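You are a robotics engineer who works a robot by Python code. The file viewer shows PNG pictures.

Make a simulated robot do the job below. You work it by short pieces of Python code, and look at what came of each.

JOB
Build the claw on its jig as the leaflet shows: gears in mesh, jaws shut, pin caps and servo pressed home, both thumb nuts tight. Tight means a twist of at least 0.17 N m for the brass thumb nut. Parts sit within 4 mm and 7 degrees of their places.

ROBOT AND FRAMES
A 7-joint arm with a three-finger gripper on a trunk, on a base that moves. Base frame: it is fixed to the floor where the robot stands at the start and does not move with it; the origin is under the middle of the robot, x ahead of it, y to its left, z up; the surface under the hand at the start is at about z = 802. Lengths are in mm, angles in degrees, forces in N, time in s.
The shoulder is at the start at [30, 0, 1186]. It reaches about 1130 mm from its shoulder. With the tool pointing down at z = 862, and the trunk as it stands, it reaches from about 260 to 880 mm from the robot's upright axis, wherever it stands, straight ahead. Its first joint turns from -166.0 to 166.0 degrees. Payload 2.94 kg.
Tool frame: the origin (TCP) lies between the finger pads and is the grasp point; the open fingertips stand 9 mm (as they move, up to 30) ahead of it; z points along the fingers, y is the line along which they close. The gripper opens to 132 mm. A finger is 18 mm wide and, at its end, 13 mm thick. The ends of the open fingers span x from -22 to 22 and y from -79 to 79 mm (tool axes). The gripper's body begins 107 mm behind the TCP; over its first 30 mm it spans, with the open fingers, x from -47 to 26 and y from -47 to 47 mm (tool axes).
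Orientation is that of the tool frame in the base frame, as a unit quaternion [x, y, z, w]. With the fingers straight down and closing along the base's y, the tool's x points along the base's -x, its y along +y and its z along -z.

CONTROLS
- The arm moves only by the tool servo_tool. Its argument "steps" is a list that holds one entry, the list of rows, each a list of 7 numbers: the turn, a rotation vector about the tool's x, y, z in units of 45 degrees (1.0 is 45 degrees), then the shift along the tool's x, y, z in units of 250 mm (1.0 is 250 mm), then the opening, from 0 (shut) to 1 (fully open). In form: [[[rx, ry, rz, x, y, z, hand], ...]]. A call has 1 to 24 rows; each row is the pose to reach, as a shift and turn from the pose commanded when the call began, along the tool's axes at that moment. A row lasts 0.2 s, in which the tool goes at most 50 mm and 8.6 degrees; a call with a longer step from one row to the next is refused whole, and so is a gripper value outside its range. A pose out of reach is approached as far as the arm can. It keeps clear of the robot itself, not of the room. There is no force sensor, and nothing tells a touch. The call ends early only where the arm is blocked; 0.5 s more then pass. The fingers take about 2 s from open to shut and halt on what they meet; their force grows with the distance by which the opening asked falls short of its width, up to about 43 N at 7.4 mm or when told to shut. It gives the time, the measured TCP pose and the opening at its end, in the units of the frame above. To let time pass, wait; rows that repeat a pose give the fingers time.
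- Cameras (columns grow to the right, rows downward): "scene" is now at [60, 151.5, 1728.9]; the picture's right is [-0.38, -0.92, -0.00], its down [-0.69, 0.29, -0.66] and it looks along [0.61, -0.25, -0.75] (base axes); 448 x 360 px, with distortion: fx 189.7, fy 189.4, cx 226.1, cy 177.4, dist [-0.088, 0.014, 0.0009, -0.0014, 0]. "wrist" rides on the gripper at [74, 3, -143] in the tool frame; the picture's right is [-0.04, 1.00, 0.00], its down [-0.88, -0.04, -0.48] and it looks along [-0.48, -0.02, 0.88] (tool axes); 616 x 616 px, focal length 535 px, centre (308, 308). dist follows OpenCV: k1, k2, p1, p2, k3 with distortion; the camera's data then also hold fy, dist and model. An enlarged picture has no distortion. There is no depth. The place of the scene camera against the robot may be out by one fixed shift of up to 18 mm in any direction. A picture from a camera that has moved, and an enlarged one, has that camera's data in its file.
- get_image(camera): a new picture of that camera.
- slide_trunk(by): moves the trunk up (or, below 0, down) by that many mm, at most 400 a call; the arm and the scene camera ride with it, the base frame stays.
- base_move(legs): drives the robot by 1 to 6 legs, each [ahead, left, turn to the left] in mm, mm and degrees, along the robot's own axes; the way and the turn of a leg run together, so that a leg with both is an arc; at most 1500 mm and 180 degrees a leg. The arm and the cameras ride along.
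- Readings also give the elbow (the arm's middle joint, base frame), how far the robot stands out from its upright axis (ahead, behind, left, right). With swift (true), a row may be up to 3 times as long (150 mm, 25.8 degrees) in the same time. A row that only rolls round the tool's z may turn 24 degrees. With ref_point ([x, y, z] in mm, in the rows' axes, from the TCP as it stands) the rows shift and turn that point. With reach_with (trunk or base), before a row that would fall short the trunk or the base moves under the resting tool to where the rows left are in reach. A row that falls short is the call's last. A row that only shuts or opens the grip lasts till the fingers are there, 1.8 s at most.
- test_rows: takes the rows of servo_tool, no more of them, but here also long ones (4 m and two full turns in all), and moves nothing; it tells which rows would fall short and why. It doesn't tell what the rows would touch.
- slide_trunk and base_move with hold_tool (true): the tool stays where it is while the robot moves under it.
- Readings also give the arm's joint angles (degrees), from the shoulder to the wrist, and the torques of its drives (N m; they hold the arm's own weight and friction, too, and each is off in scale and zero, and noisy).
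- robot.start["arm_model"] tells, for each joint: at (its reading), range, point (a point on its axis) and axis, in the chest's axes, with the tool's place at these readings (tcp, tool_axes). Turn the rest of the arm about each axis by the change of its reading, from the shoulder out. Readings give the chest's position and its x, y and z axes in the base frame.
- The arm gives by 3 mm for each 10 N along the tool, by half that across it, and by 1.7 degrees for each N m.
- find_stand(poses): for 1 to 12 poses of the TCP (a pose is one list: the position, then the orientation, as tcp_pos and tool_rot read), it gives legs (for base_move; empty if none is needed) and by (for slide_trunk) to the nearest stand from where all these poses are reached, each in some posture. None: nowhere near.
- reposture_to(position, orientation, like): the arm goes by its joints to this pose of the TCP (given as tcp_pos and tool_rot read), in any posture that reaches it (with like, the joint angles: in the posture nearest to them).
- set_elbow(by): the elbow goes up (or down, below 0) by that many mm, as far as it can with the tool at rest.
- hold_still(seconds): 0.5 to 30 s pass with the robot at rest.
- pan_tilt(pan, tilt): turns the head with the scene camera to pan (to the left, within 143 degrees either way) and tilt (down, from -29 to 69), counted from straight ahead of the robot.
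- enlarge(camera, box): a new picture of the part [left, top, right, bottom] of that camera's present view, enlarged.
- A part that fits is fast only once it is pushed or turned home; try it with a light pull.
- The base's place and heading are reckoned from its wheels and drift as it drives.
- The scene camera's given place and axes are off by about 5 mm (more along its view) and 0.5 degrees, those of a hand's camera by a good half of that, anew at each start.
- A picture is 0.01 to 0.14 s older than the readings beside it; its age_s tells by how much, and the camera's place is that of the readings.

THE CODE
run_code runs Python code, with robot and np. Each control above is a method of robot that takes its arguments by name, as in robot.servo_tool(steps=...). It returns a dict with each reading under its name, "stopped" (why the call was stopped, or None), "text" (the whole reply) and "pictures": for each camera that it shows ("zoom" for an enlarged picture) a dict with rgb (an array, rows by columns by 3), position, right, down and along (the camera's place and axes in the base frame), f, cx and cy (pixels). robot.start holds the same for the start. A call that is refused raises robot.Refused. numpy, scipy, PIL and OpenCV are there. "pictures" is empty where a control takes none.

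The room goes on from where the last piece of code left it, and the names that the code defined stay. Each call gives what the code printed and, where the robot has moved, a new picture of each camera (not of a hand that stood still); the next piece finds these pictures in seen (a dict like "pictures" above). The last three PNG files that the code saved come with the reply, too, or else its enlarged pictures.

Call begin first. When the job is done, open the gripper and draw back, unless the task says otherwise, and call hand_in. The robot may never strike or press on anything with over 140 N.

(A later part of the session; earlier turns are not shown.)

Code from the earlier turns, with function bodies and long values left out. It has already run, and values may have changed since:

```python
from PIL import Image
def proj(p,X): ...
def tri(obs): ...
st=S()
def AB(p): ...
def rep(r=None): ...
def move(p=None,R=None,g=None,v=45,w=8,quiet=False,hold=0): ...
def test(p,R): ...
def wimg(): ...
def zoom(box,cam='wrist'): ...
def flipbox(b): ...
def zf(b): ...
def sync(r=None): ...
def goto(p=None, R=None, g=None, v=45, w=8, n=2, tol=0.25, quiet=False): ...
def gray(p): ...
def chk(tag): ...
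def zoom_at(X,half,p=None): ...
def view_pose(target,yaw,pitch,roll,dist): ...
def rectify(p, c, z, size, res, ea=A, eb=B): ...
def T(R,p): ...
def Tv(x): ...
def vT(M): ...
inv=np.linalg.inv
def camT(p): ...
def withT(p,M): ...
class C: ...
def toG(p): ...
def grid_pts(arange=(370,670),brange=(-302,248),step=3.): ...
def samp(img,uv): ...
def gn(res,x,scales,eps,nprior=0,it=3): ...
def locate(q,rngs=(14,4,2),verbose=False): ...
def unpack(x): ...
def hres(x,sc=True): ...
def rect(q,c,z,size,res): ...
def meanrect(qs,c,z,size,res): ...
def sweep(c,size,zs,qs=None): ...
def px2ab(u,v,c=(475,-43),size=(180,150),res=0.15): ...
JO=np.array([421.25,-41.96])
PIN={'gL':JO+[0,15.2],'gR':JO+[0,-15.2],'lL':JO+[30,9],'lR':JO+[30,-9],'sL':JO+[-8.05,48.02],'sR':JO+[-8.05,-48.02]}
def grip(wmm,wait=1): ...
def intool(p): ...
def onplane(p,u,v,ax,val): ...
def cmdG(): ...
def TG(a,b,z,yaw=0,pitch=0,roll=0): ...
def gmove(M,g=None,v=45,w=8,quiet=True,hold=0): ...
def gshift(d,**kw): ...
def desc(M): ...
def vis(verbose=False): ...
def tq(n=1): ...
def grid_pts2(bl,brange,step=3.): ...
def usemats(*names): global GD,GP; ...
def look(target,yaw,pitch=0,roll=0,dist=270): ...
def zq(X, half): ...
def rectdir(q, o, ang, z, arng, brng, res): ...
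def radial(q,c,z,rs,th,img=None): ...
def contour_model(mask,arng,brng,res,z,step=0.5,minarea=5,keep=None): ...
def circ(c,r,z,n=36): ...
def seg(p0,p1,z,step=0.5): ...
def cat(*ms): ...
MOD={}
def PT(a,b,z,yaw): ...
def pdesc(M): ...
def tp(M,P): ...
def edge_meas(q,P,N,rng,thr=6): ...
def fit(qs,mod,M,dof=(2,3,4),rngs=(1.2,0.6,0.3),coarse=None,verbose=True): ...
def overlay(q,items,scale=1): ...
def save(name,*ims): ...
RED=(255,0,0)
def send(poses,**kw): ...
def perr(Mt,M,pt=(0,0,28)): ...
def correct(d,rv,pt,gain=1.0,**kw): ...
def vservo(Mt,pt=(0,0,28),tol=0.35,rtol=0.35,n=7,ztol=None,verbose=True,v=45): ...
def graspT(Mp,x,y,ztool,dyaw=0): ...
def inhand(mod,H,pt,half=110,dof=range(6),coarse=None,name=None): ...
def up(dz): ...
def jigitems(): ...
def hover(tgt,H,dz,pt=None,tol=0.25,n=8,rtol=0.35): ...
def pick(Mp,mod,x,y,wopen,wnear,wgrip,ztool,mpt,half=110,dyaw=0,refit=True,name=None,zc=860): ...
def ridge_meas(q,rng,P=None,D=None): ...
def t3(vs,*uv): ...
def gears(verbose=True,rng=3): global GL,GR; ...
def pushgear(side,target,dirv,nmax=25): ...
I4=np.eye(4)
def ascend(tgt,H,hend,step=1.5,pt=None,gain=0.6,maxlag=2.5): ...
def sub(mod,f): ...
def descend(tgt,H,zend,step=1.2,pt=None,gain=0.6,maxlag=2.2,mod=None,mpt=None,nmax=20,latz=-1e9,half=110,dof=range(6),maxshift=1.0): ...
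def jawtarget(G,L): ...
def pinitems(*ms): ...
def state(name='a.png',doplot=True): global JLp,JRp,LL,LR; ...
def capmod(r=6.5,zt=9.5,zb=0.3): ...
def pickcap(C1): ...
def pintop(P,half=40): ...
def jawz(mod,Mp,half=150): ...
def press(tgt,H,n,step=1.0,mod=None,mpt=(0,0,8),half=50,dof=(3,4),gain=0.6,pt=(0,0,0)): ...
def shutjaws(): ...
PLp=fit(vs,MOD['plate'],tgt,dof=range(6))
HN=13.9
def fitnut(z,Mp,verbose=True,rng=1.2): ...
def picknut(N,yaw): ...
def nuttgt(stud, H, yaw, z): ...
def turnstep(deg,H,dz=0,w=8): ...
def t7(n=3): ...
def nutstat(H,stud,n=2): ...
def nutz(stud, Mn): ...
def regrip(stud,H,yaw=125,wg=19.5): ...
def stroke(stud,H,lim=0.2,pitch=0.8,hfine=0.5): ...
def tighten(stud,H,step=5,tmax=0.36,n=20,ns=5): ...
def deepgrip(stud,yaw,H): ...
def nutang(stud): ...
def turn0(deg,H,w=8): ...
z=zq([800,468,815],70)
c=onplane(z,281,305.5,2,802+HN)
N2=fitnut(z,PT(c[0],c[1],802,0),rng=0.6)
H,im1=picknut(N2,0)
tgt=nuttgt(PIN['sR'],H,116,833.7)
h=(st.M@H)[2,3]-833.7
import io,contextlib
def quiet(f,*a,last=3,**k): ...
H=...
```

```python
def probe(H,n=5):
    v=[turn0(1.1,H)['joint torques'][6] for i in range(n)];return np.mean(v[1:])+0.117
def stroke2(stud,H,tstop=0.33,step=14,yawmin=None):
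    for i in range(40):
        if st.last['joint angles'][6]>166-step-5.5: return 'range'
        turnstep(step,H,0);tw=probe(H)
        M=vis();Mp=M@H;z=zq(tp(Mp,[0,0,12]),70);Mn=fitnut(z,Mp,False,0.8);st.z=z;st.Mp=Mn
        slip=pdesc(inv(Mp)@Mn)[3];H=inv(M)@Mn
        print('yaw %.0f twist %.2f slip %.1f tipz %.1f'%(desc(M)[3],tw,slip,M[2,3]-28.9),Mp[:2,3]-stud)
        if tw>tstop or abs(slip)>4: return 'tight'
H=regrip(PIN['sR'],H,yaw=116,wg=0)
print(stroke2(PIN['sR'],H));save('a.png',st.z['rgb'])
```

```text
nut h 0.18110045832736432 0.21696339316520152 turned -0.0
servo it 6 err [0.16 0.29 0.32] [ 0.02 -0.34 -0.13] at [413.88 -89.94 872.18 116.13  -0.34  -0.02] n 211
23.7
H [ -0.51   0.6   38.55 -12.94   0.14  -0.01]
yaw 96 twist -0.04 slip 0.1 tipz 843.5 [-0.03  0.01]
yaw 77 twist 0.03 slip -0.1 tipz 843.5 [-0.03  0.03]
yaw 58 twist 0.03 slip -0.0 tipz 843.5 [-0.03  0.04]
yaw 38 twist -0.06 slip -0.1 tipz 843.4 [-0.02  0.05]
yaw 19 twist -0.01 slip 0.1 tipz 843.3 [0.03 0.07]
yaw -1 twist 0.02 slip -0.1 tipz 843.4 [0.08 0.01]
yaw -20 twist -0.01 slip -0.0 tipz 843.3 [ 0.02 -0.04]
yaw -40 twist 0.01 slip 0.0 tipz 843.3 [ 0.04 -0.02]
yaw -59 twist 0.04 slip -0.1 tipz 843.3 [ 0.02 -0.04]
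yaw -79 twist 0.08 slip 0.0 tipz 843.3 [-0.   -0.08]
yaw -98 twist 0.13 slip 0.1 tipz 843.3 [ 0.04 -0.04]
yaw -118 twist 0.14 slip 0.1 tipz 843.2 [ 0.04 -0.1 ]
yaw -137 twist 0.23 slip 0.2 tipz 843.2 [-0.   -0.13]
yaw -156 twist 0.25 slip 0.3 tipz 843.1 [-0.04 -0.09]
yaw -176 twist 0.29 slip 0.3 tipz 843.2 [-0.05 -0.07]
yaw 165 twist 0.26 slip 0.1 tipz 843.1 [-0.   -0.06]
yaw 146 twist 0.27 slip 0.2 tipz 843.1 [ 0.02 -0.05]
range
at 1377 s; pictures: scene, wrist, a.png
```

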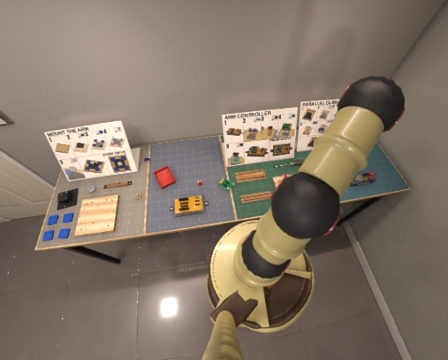

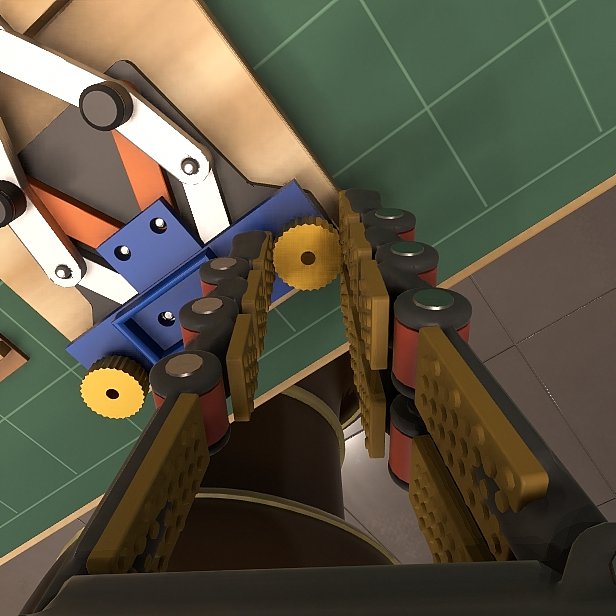

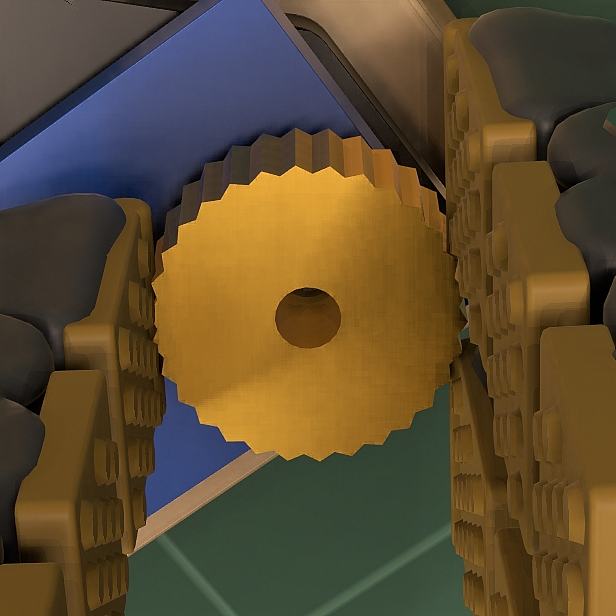

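```python
H=regrip(PIN['sR'],H,yaw=116,wg=0)
print(stroke2(PIN['sR'],H,tstop=0.35,step=10));print('final twist %.2f'%probe(H,9))
grip(35,1);gshift([0,0,12],v=4);gshift([0,0,45],v=20);grip(110,0)
vs=[]
for yaw,pitch in [(60,0),(0,-15)]:
    look([*(JO+[10,0]),835],yaw,pitch,0,260);vs.append(zq([*(JO+[5,0]),836],150))
PLp=fit(vs,MOD['plate'],PLp,dof=range(6))
save('a.png',*[overlay(z,[(tp(PLp,MOD['plate'][0]),RED)]) for z in vs]);pocketv=vs
```

```text
nut h -0.38023451067851965 -0.3030332980262074 turned 0.0
servo it 2 err [-0.04 -0.24  0.15] [0.01 0.08 0.08] at [413.87 -89.41 872.35 115.92   0.08  -0.01] n 211
23.5
H [ -0.08   0.6   39.35 -42.52  -0.02   0.  ]
yaw 101 twist 0.34 slip 0.3 tipz 843.9 [ 0.05 -0.04]
yaw 86 twist 0.42 slip 0.6 tipz 843.9 [ 0.03 -0.05]
tight
final twist 0.41
loc n 575 rms 0.06 d [-0.02 -0.11  0.05 -0.5   0.69 -0.82]
loc n 360 rms 0.09 d [-0.04 -0.02  0.04 -0.87  0.12 -1.8 ]
fit [421.02 -41.71 828.63  -0.71   0.29  -0.15] inl 731/1458
at 1409 s; pictures: scene, wrist, a.png
```

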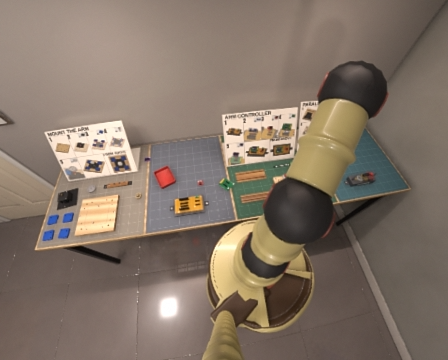

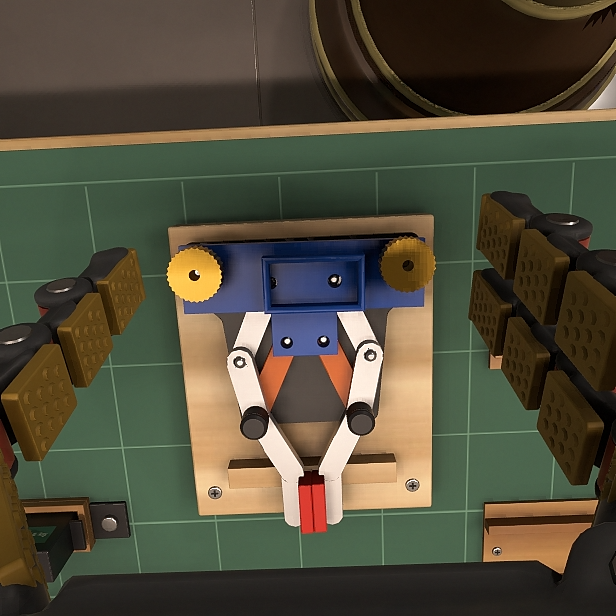

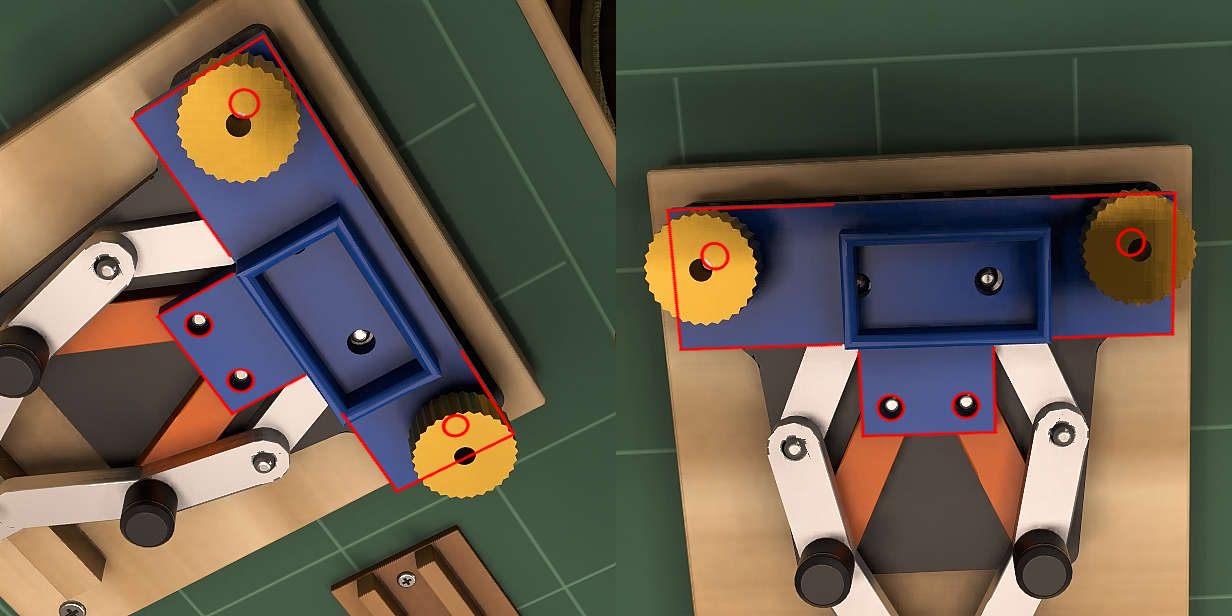

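```python
gshift([0,0,40]);grip(132,0);usemats('green','teal')
sv2=[]
for yaw,pitch,dist in [(0,10,300),(0,-25,310),(-80,0,310),(-165,5,310)]:
    look([572,-200,830],yaw,pitch,0,dist);print(desc(st.M));sv2.append(zq([572,-200,828],105))
Image.fromarray(np.vstack([np.hstack([g['rgb'] for g in sv2[:2]]),np.hstack([g['rgb'] for g in sv2[2:]])])).save('a.png')
```

```text
loc n 567 rms 0.08 d [-0.04 -0.01  0.01  0.71 -0.76  0.36]
[ 483.64 -193.84  931.34   -0.16    9.89   -0.37]
loc n 784 rms 0.10 d [-0.13 -0.04  0.03 -0.47  0.04 -0.17]
[ 560.47 -196.95  973.     -0.12  -24.13   -0.02]
loc n 1059 rms 0.10 d [ 0.03  0.11  0.05 -0.45 -0.21  0.23]
[ 563.43 -124.81  953.51  -80.29    0.01   -0.33]
loc n 878 rms 0.09 d [ 0.18  0.01 -0.03 -1.18  0.17 -1.11]
[ 657.02 -178.22  947.92 -165.3    -4.7    -1.64]
at 1423 s; pictures: scene, wrist, a.png
```

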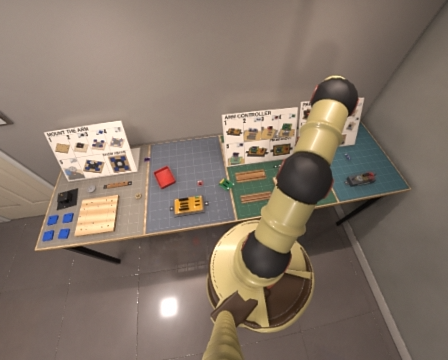

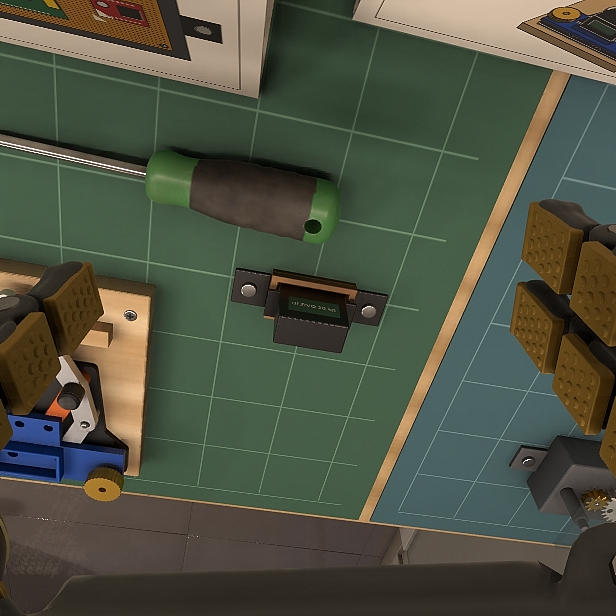

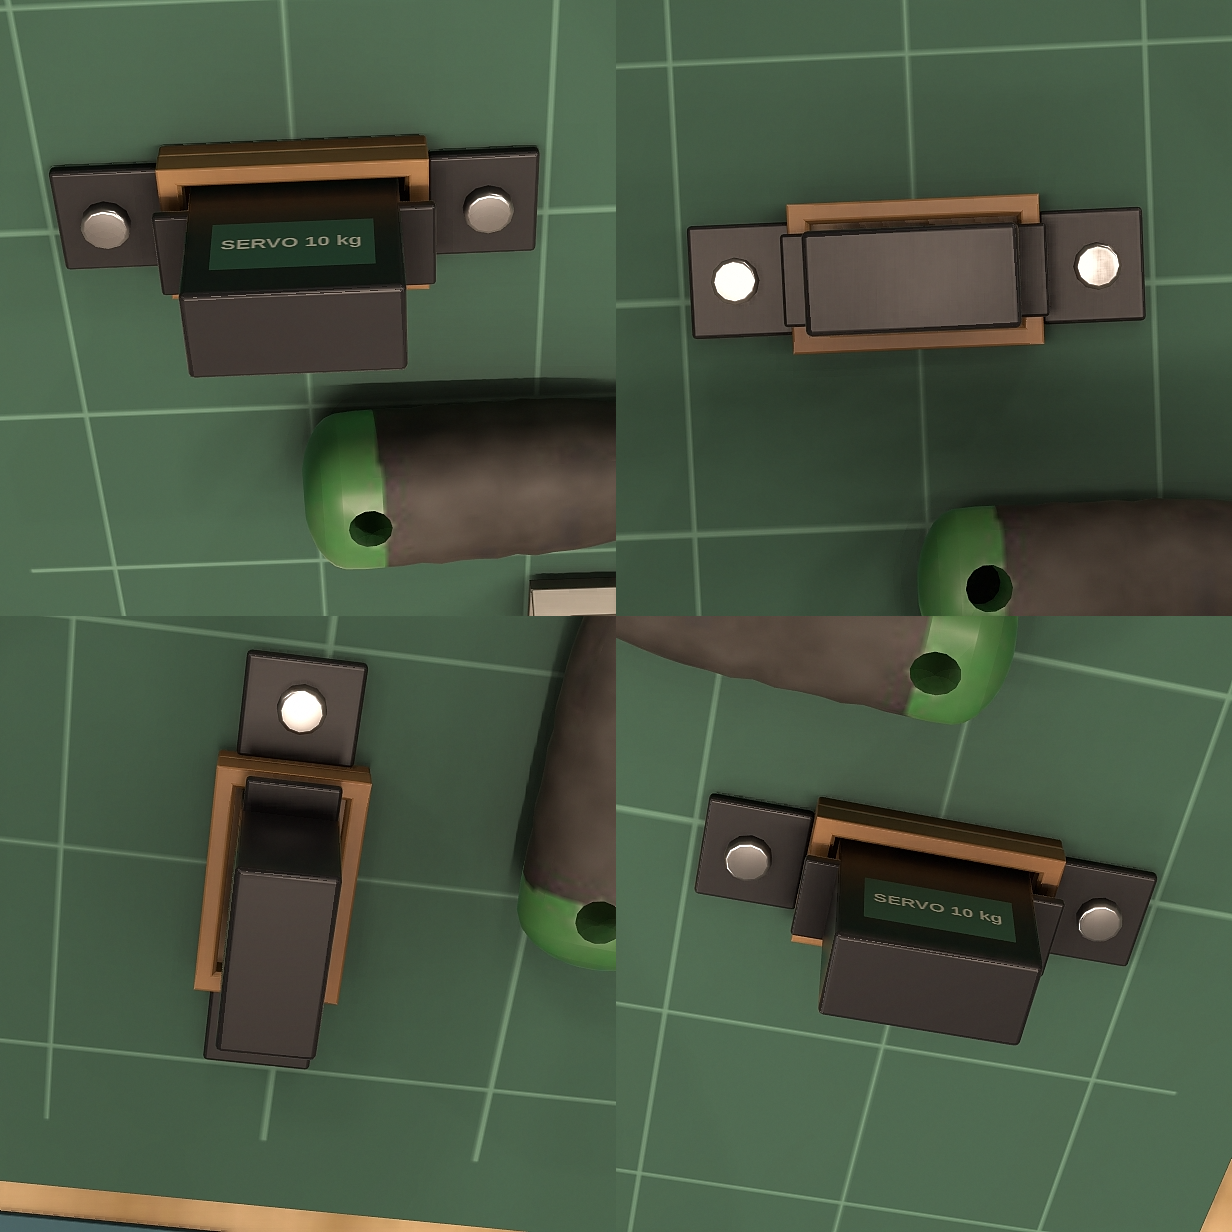

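```python
save('a.png',sv2[0]['rgb'],sv2[1]['rgb']);save('b.png',sv2[2]['rgb'],sv2[3]['rgb'])
print([(q['f'],q['position']) for q in sv2])
```

```text
[(1570.1, array([ 387.52, -189.89, 1061.73])), (1570.1, array([ 556.12, -193.96, 1134.95])), (1570.1, array([ 553.98,  -52.37, 1098.15])), (1570.1, array([ 739.17, -158.54, 1086.2 ]))]
at 1423 s; pictures: a.png, b.png
```

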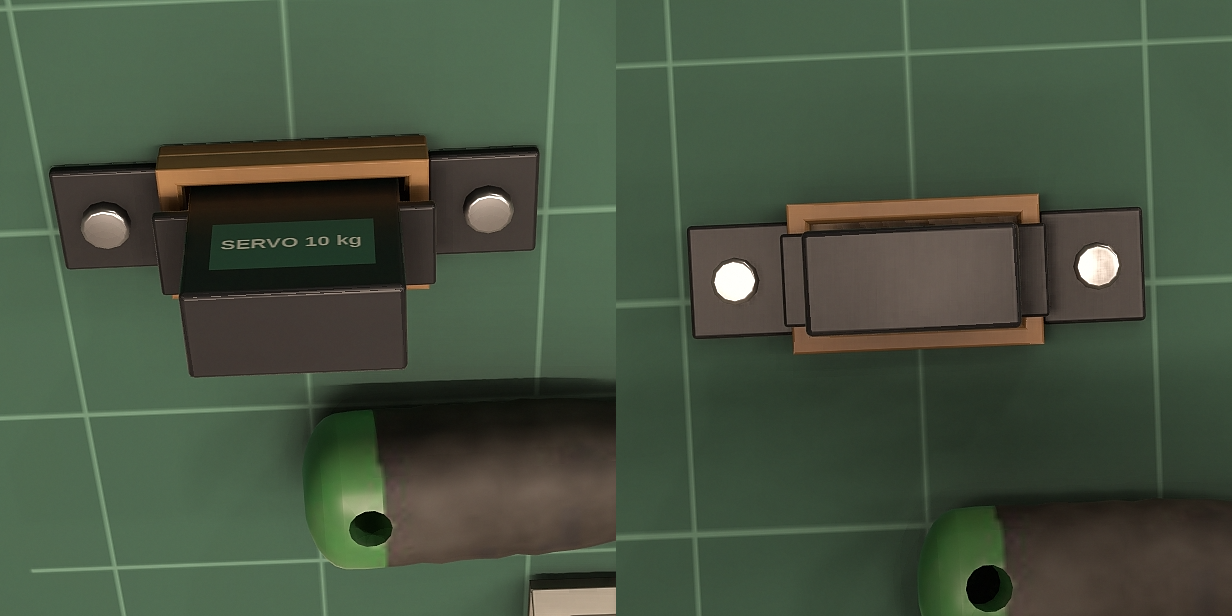

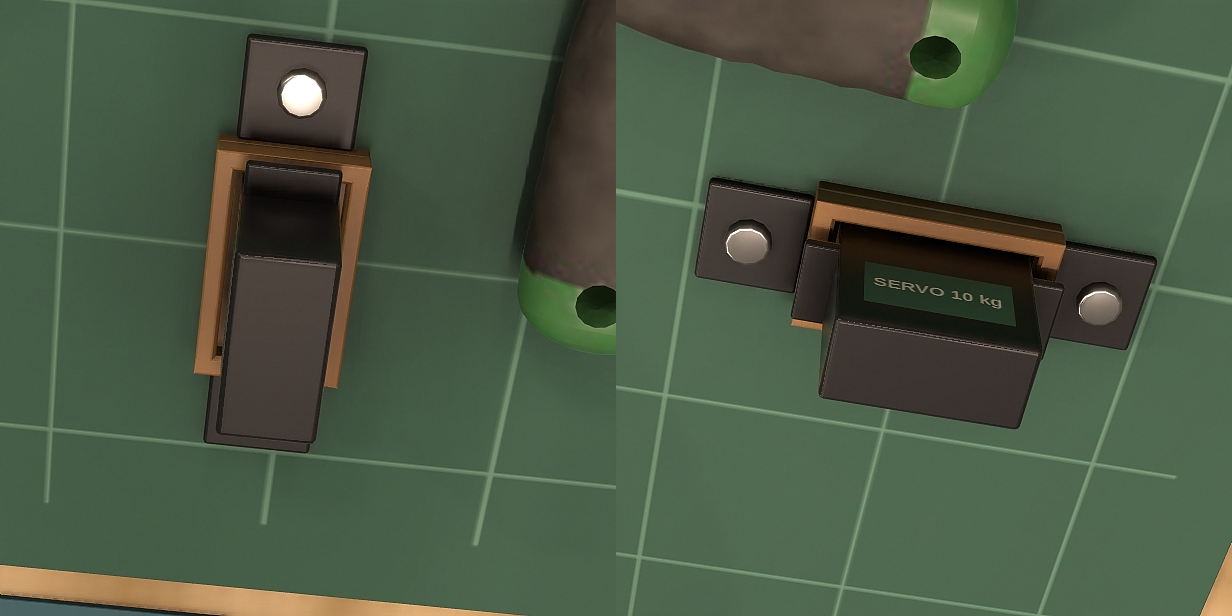

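```python
cs={'-a-b':[(0,181,291),(1,188,233),(2,217,434),(3,403,429)],
'-a+b':[(0,406,285),(1,401,224),(2,238,254),(3,204,397)],
'+a+b':[(0,407,367),(1,405,326),(2,338,263),(3,217,319)],
'+a-b':[(0,189,377),(1,194,336),(2,315,442),(3,424,351)],
'ear-a-b':[(0,153,213),(1,165,235),(2,204,442)],
'ear-a+b':[(0,435,203),(1,429,223),(2,247,163),(3,176,318)],
'ear+a+b':[(0,436,282),(1,432,315),(2,341,172),(3,190,241)],
'ear+a-b':[(0,163,294),(1,169,327),(2,309,452),(3,446,287)],
'rim-a-b':[(0,157,171),(1,171,205),(2,194,373)],
'rim-a+b':[(0,429,160),(1,423,194),(2,217,150),(3,175,324)],
'rim+a+b':[(0,429,289),(1,428,344),(2,371,165),(3,199,200)],
'rim+a-b':[(1,178,353),(2,337,388),(3,449,244)],
}
SV={}
for k,o in cs.items():
    X,e=tri([(sv2[i],u,v) for i,u,v in o]);SV[k]=X;print(k,X,e)
```

```text
-a-b [ 556.49 -221.91  841.87] [0.43, 0.25, 0.35, 0.28]
-a+b [ 556.62 -182.11  842.39] [0.33, 0.16, 0.3, 0.18]
+a+b [ 575.3  -181.8   842.55] [0.17, 0.37, 0.21, 0.41]
+a-b [ 575.8  -221.63  842.21] [0.51, 0.19, 0.1, 0.27]
ear-a-b [ 554.15 -229.41  826.47] [4.16, 3.16, 4.44]
ear-a+b [ 556.68 -175.3   817.1 ] [0.14, 0.05, 0.11, 0.15]
ear+a+b [ 575.34 -175.13  816.89] [0.17, 0.23, 0.17, 0.09]
ear+a-b [ 575.55 -229.82  821.8 ] [3.19, 1.56, 6.58, 3.35]
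rim-a-b [ 550.7  -227.75  811.09] [0.09, 0.08, 0.03]
rim-a+b [ 550.77 -175.92  810.97] [0.08, 0.06, 0.1, 0.11]
rim+a+b [ 581.62 -175.8   810.76] [0.38, 0.26, 0.38, 0.27]
rim+a-b [ 581.49 -227.93  810.46] [0.1, 0.18, 0.19]
at 1423 s; pictures: none, as the robot has not moved
```

```python
print('driver edge',onplane(sv2[1],400,503,2,817),onplane(sv2[2],519,280,2,817))
def rectm(hx,hy,z,cut=1.2):
    return cat(seg((hx,-hy+cut),(hx,hy-cut),z),seg((-hx,hy-cut),(-hx,-hy+cut),z),seg((hx-cut,hy),(-hx+cut,hy),z),seg((-hx+cut,-hy),(hx-cut,-hy),z))
SVp=PT(566.05,-201.85,842.3,-0.4)
MOD['servo']=cat(rectm(9.8,20.1,0),seg((8.5,26.9),(-8.5,26.9),-25.3),seg((-8.5,-26.9),(8.5,-26.9),-25.3))
SVp=fit(sv2,MOD['servo'],SVp,dof=range(6))
def crop(q,items,X,half,scale=3):
    im=overlay(q,items,scale);u,v=proj(q,np.array(X,float))*scale;h=half*scale
    u=int(np.clip(u,h,im.shape[1]-h));v=int(np.clip(v,h,im.shape[0]-h))
    return im[v-h:v+h,u-h:u+h]
it=[(tp(SVp,MOD['servo'][0][::2]),RED)]
save('a.png',*[crop(q,it,tp(SVp,[0,0,-12]),160,2) for q in sv2[1:]])
gmove(TG(590,-200,948,-165,0));gmove(TG(566,-202,935,-90,0));grip(40,1)
print(desc(vis(True)),st.last['joint angles'] if 'joint angles' in st.last else list(st.last.keys()))
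```

```text
driver edge [ 613.47 -183.37  817.  ] [ 614.11 -194.15  817.  ]
fit [ 566.1  -201.95  842.26    0.07   -0.25    0.17] inl 687/1144
loc n 720 rms 0.10 d [-0.09 -0.07  0.08 -0.43 -0.44 -0.36]
[ 566.74 -200.53  931.44  -90.11    0.17   -0.15] [76.0, 28.3, 33.0, 74.1, 0.2, 44.1, 44.3]
at 1429 s; pictures: scene, wrist, a.png
```

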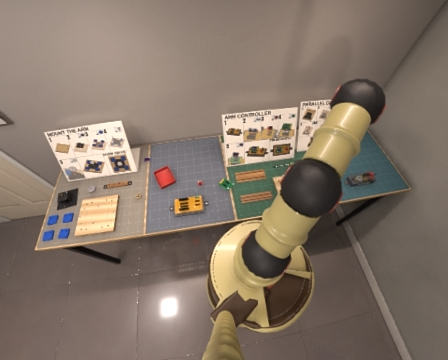

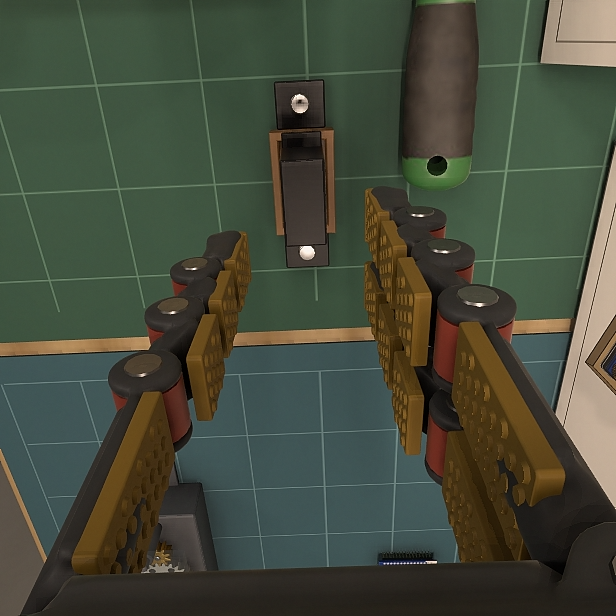

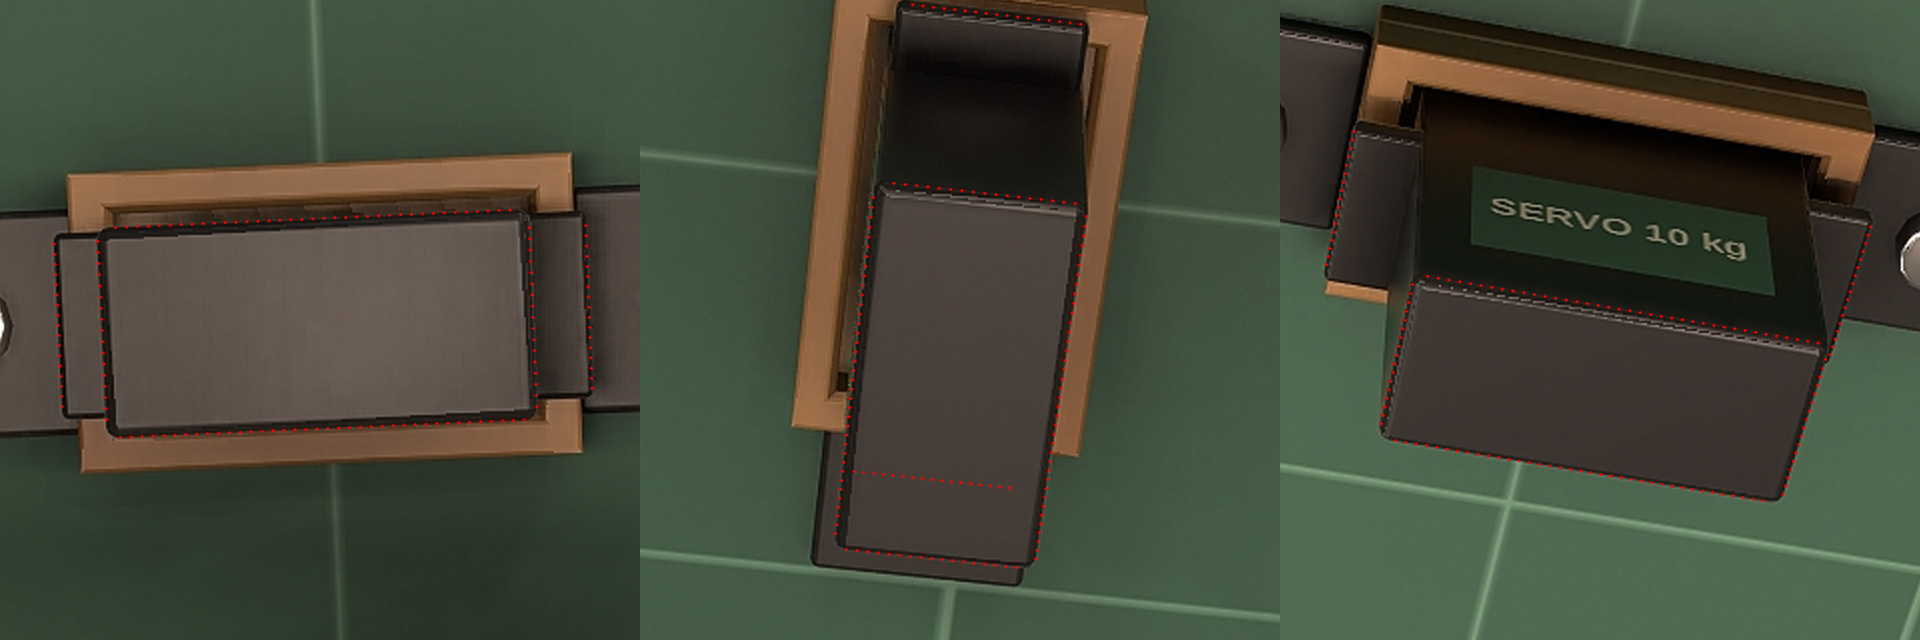

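```python
SVp=PT(566.1,-201.95,842.3,0.07)
MOD['servoP']=cat(rectm(9.8,20.1,0),seg((8.5,26.9),(-8.5,26.9),-25.3),seg((9.8,21.5),(9.8,26),-25.3),seg((-9.8,26),(-9.8,21.5),-25.3))
grip(34)
Mg=graspT(SVp,0,0,880,-90);gmove(Mg,v=30);vservo(Mg,tol=0.5,n=4)
z=zq(tp(SVp,[0,5,-10]),120);M2=fit(z,MOD['servoP'],SVp)
save('a.png',overlay(z,[(tp(M2,MOD['servoP'][0][::2]),RED)],2))
```

```text
servo it 2 err [ 0.07 -0.42 -0.3 ] [0.1  0.02 0.18] at [ 565.72 -201.48  880.3   -90.11    0.02   -0.1 ] n 530
fit [ 566.11 -201.85  842.3     0.23    0.      0.  ] inl 165/270
at 1432 s; pictures: scene, wrist, a.png
```

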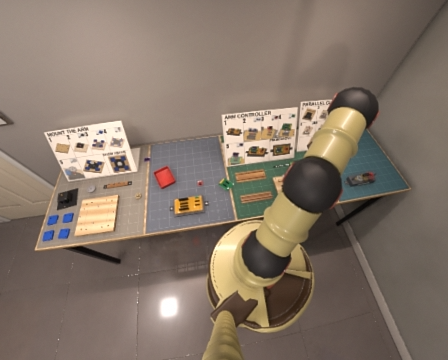

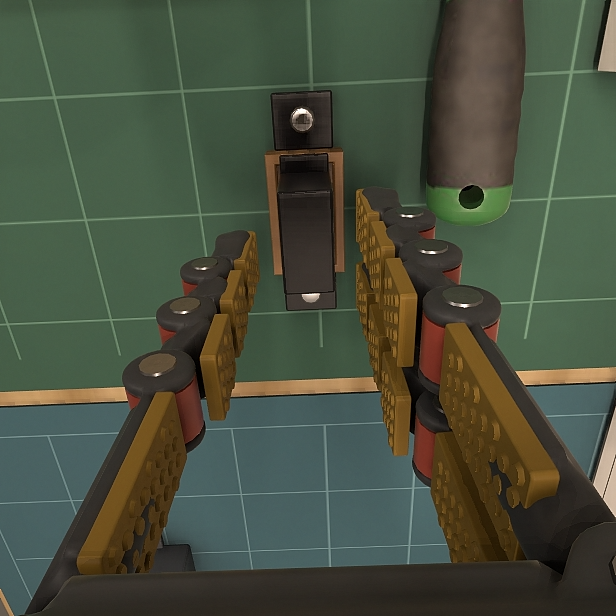

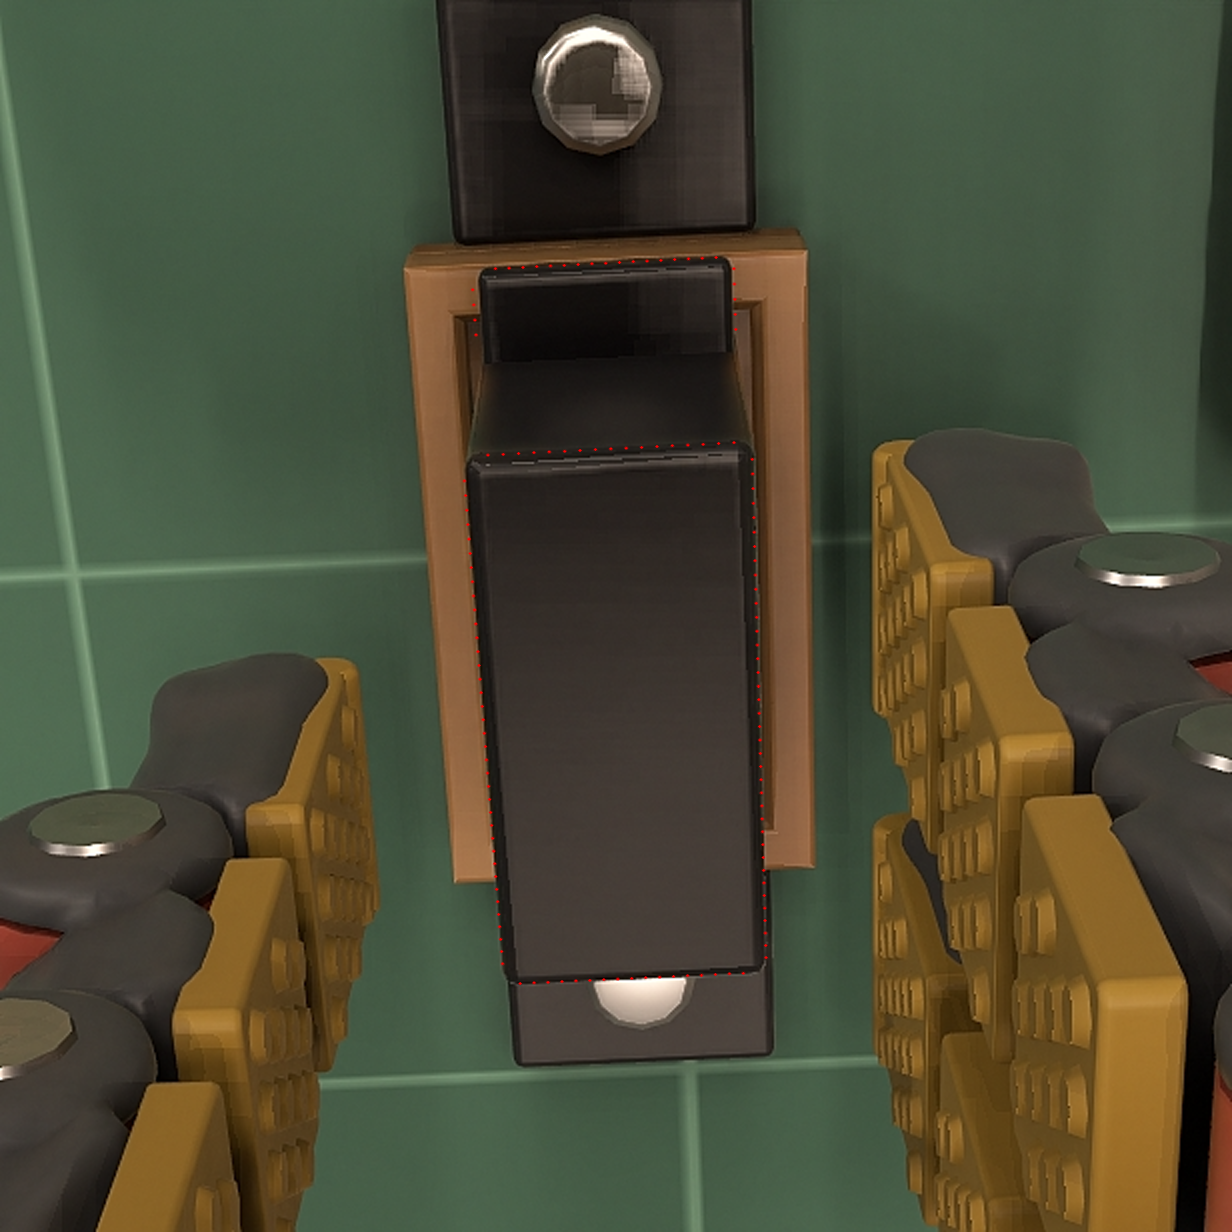

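```python
MOD['servoP']=cat(rectm(9.8,20.1,0),seg((8.5,26.9),(-8.5,26.9),-25.3),seg((9.45,21.5),(9.45,26),-25.3),seg((-9.45,26),(-9.45,21.5),-25.3))
Mg=graspT(SVp,0,0,852.7,-90)
descend(Mg,I4,3,step=8,pt=(0,0,28));vservo(up(2)@Mg,tol=0.3,n=5);gshift([0,0,852.7-st.M[2,3]],hold=1);print(desc(vis()))
print(grip(24,1),grip(16,2),grip(8,2))
M=vis();HS=inv(M)@SVp
HS=inhand(MOD['servoP'],HS,[0,5,-10],half=120,dof=range(6),name='a.png')
SV0=st.Mp.copy()
ascend(SV0,HS,5,step=1.5)
HS=inhand(MOD['servoP'],HS,[0,5,-10],half=120,dof=range(6),name='b.png')
```

```text
h 19.84 lat [-0.36  0.92] lag 0.24  [-33.95 -22.17 -10.84  -0.43]
h 11.75 lat [ 0.16 -0.06] lag 0.15  [-33.84 -22.29 -10.45  -0.53]
h 3.83 lat [-0.08  0.18] lag 0.23  [-34.25 -21.94 -10.21  -0.51]
h 2.88 lat [-0.44 -0.71] lag 0.10  [-34.44 -22.17 -10.41  -0.48]
servo it 5 err [-0.02  0.41  0.18] [0.09 0.02 0.17] at [ 565.81 -202.31  854.52  -90.1     0.02   -0.09] n 402
[ 566.23 -202.72  852.52  -90.11    0.02   -0.09]
23.9 20.3 19.4
fit [ 566.18 -202.49  842.33   -0.04   -0.13   -1.36] inl 216/270
in hand [ 0.31  0.22 10.82 89.94 -1.46  0.05]
h 1.12 lat [-0.28  0.25] lag -0.38 [-33.7  -22.49 -10.98  -0.32]
h 3.09 lat [-0.07 -0.32] lag 0.09 [-33.82 -22.82 -11.04  -0.27]
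h 4.15 lat [-0.34 -0.06] lag -0.35 [-33.93 -22.77 -10.84  -0.24]
h 5.22 lat [0.38 0.  ] lag -0.78 [-33.65 -22.65 -11.04  -0.3 ]
fit [ 565.79 -202.51  847.47   -0.03   -0.05   -1.36] inl 212/270
in hand [ 0.29  0.22 10.9  89.93 -1.46  0.15]
at 1444 s; pictures: scene, wrist, a.png, b.png
```

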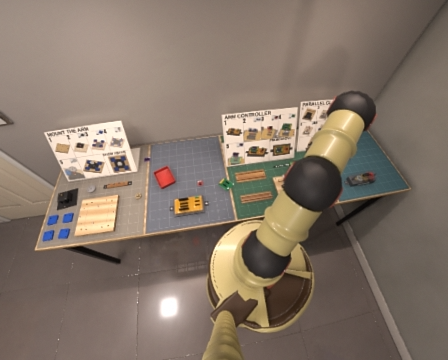

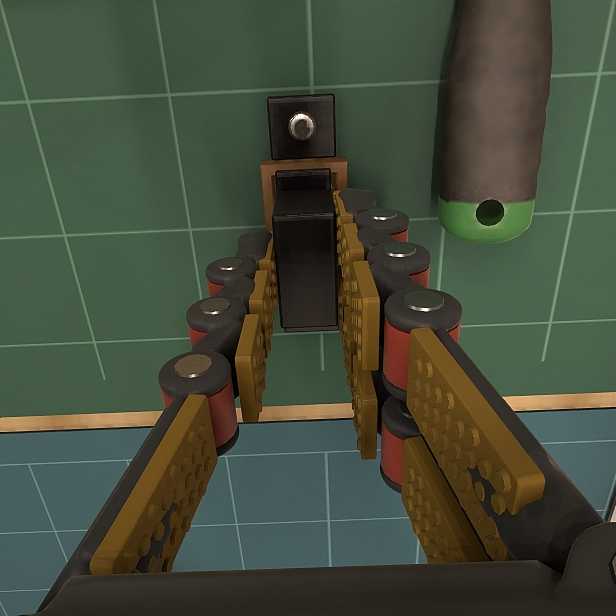

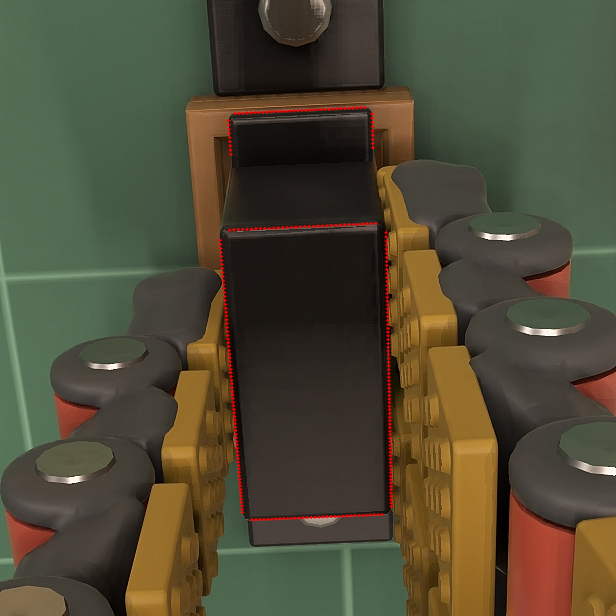

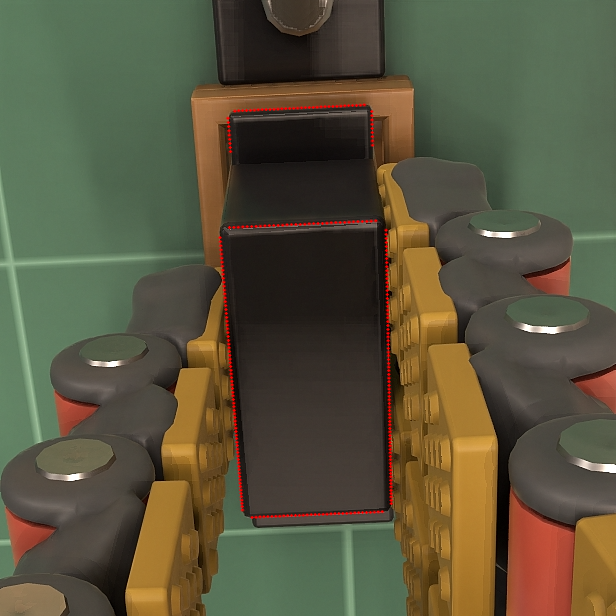

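```python
HSfit=HS.copy()
BIAS=inv(SV0)@PT(SV0[0,3],-201.92,842.3,pdesc(SV0)[3])
HS=HSfit@BIAS;print(pdesc(HS))
ascend(SVp,HS,16,step=3)
gshift([0,0,50],v=20);gshift([0,-45,0],v=30,hold=1)
M=vis(True);print(desc(M))
z=zq([566,-202,806],70);z2=zoom([0,0,616,616])
save('a.png',z['rgb'])
```

```text
[ 0.86  0.21 10.93 89.93 -0.1   0.28]
h 8.62 lat [0.04 0.25] lag 0.49 [-33.45 -22.9  -11.13  -0.32]
h 11.33 lat [ 0.26 -0.41] lag 0.20 [-33.45 -22.75 -10.97  -0.33]
h 14.68 lat [-0.12 -0.09] lag 0.54 [-34.59 -22.59 -10.67  -0.32]
h 17.57 lat [-0.07  0.03] lag 0.44 [-33.01 -22.89 -10.96  -0.36]
loc n 665 rms 0.10 d [-0.06  0.08  0.04 -0.26 -1.28  0.65]
[ 566.43 -247.42  921.32  -90.08    0.17   -0.2 ]
at 1449 s; pictures: scene, wrist, a.png
```

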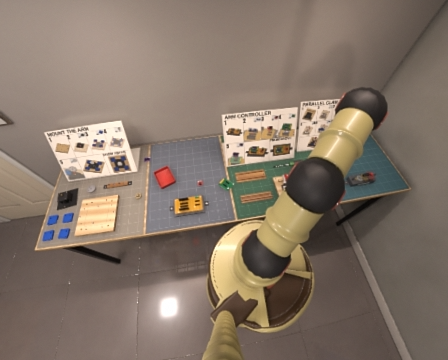

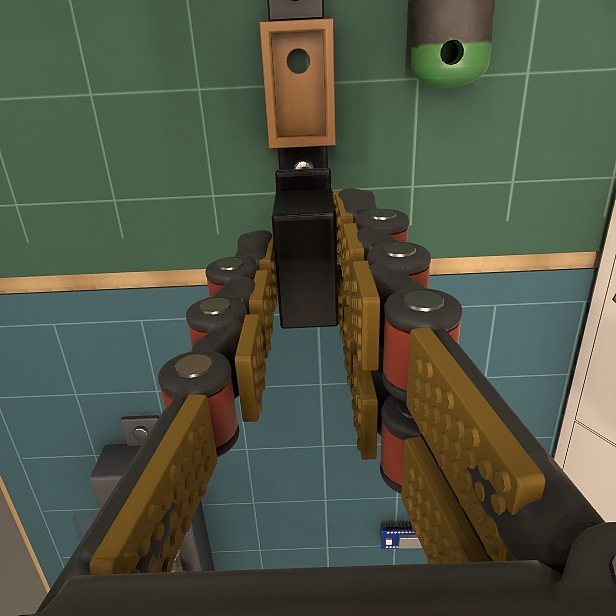

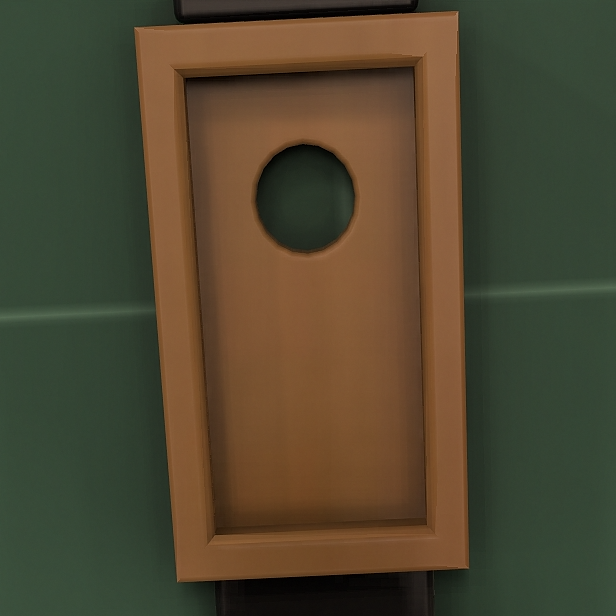

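```python
hz=[z]
gshift([-45,12,10],v=30,hold=1);vis(True);hz.append(zq([566,-202,806],70))
cm=circ((0,0),4.75,0,60)
X0=onplane(hz[0],305,198,2,806);print(X0)
Mh=fit(hz,cm,PT(*X0,0),dof=(3,4,5),rngs=(1.5,0.8,0.4,0.3))
save('a.png',*[overlay(q,[(tp(Mh,cm[0]),RED)]) for q in hz])
gmove(TG(PLp[0,3],PLp[1,3]+5.2-48,950,-90.7),v=50,hold=1);usemats('green')
M=vis(True);print(desc(M))
pk1=zq(tp(PLp,[0,5.2,9]),70);save('b.png',pk1['rgb'])
print(MOD.keys(),pdesc(PLp))
```

```text
loc n 628 rms 0.09 d [ 0.02 -0.04 -0.04  0.27 -0.58  0.63]
[ 566.12 -191.89  806.  ]
fit [ 565.96 -191.81  808.8     0.      0.      0.  ] inl 37/120
loc n 240 rms 0.10 d [-0.01 -0.04 -0.02 -0.06  0.68  1.22]
[423.58 -80.89 945.9  -91.08   0.    -0.14]
dict_keys(['gear', 'gearF', 'link', 'jawL', 'jawR', 'cap', 'plate', 'plateH', 'nut', 'servo', 'servoP']) [421.02 -41.71 828.63  -0.71   0.29  -0.15]
at 1451 s; pictures: scene, wrist, a.png, b.png
```

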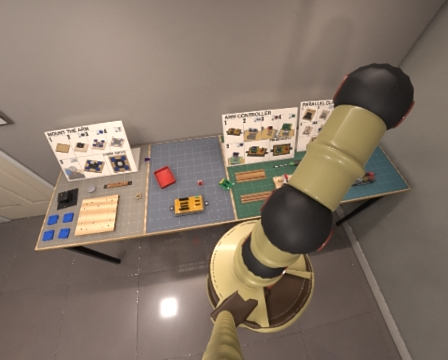

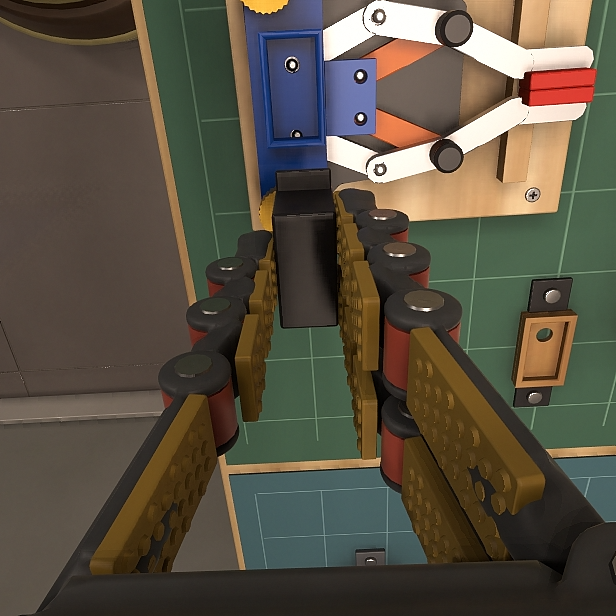

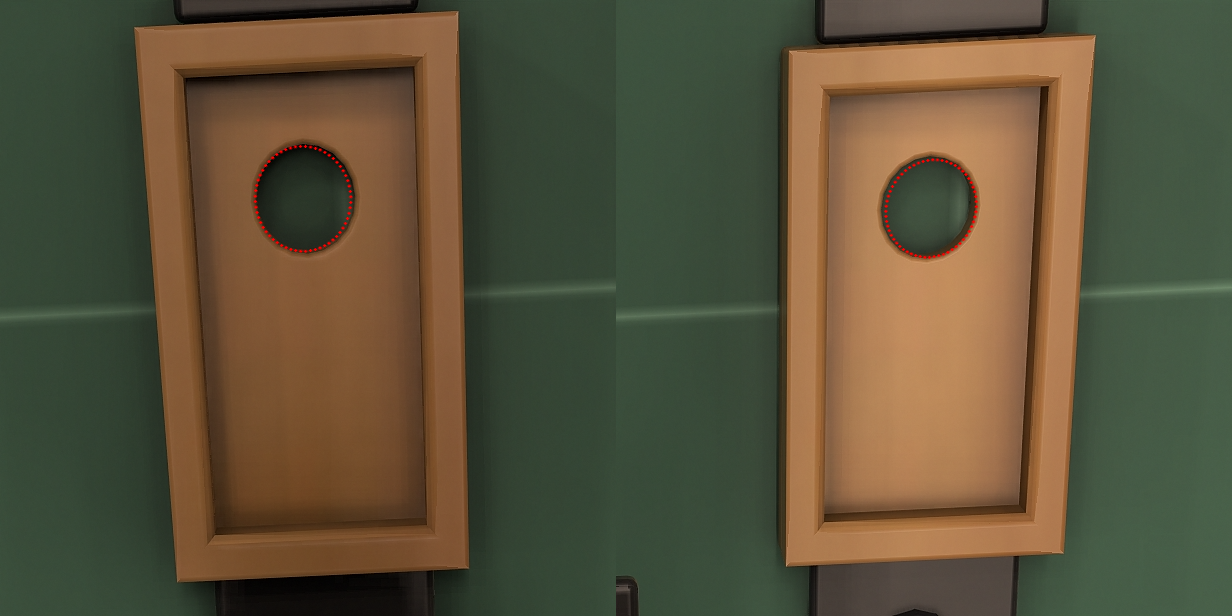

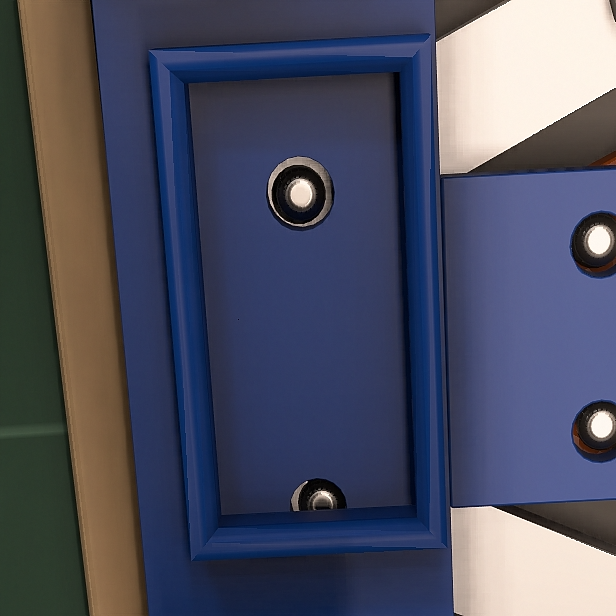

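```python
usemats('green','teal')
pks=[]
for d in [(0,0,0),(25,8,-20),(-25,0,0),(0,-8,-10)]:
    gshift(d,v=30,hold=1);M=vis(True);pks.append(zq(tp(PLp,[0,5.2,9]),70));print(desc(M))
PK0=PT(*tp(PLp,[0,5.2,0])[:2],841.4,-0.71)
it=[(tp(PK0,rectm(13.5,23.5,0)[0][::2]),RED),(tp(PK0,rectm(10.5,20.5,-2)[0][::2]),(0,255,0)),(tp(PK0,circ((0,10),3.3,-8)[0]),(255,255,0))]
save('a.png',*[overlay(q,it,1.5) for q in pks[:2]]);save('b.png',*[overlay(q,it,1.5) for q in pks[2:]])
```

```text
loc n 377 rms 0.11 d [ 0.    0.06  0.04 -0.19 -0.14  0.02]
[423.85 -81.18 945.65 -91.06   0.02  -0.13]
loc n 361 rms 0.10 d [ 0.05  0.01 -0.05 -0.88  0.02  0.07]
[447.39 -72.76 927.47 -91.06   0.06  -0.15]
loc n 293 rms 0.11 d [-0.1   0.01  0.04 -0.4  -0.63 -0.69]
[423.73 -73.05 926.47 -91.04  -0.04  -0.16]
loc n 273 rms 0.11 d [ 0.04 -0.    0.04 -0.03  0.33 -0.27]
[423.33 -81.19 916.52 -91.06   0.01  -0.12]
at 1455 s; pictures: scene, wrist, a.png, b.png
```

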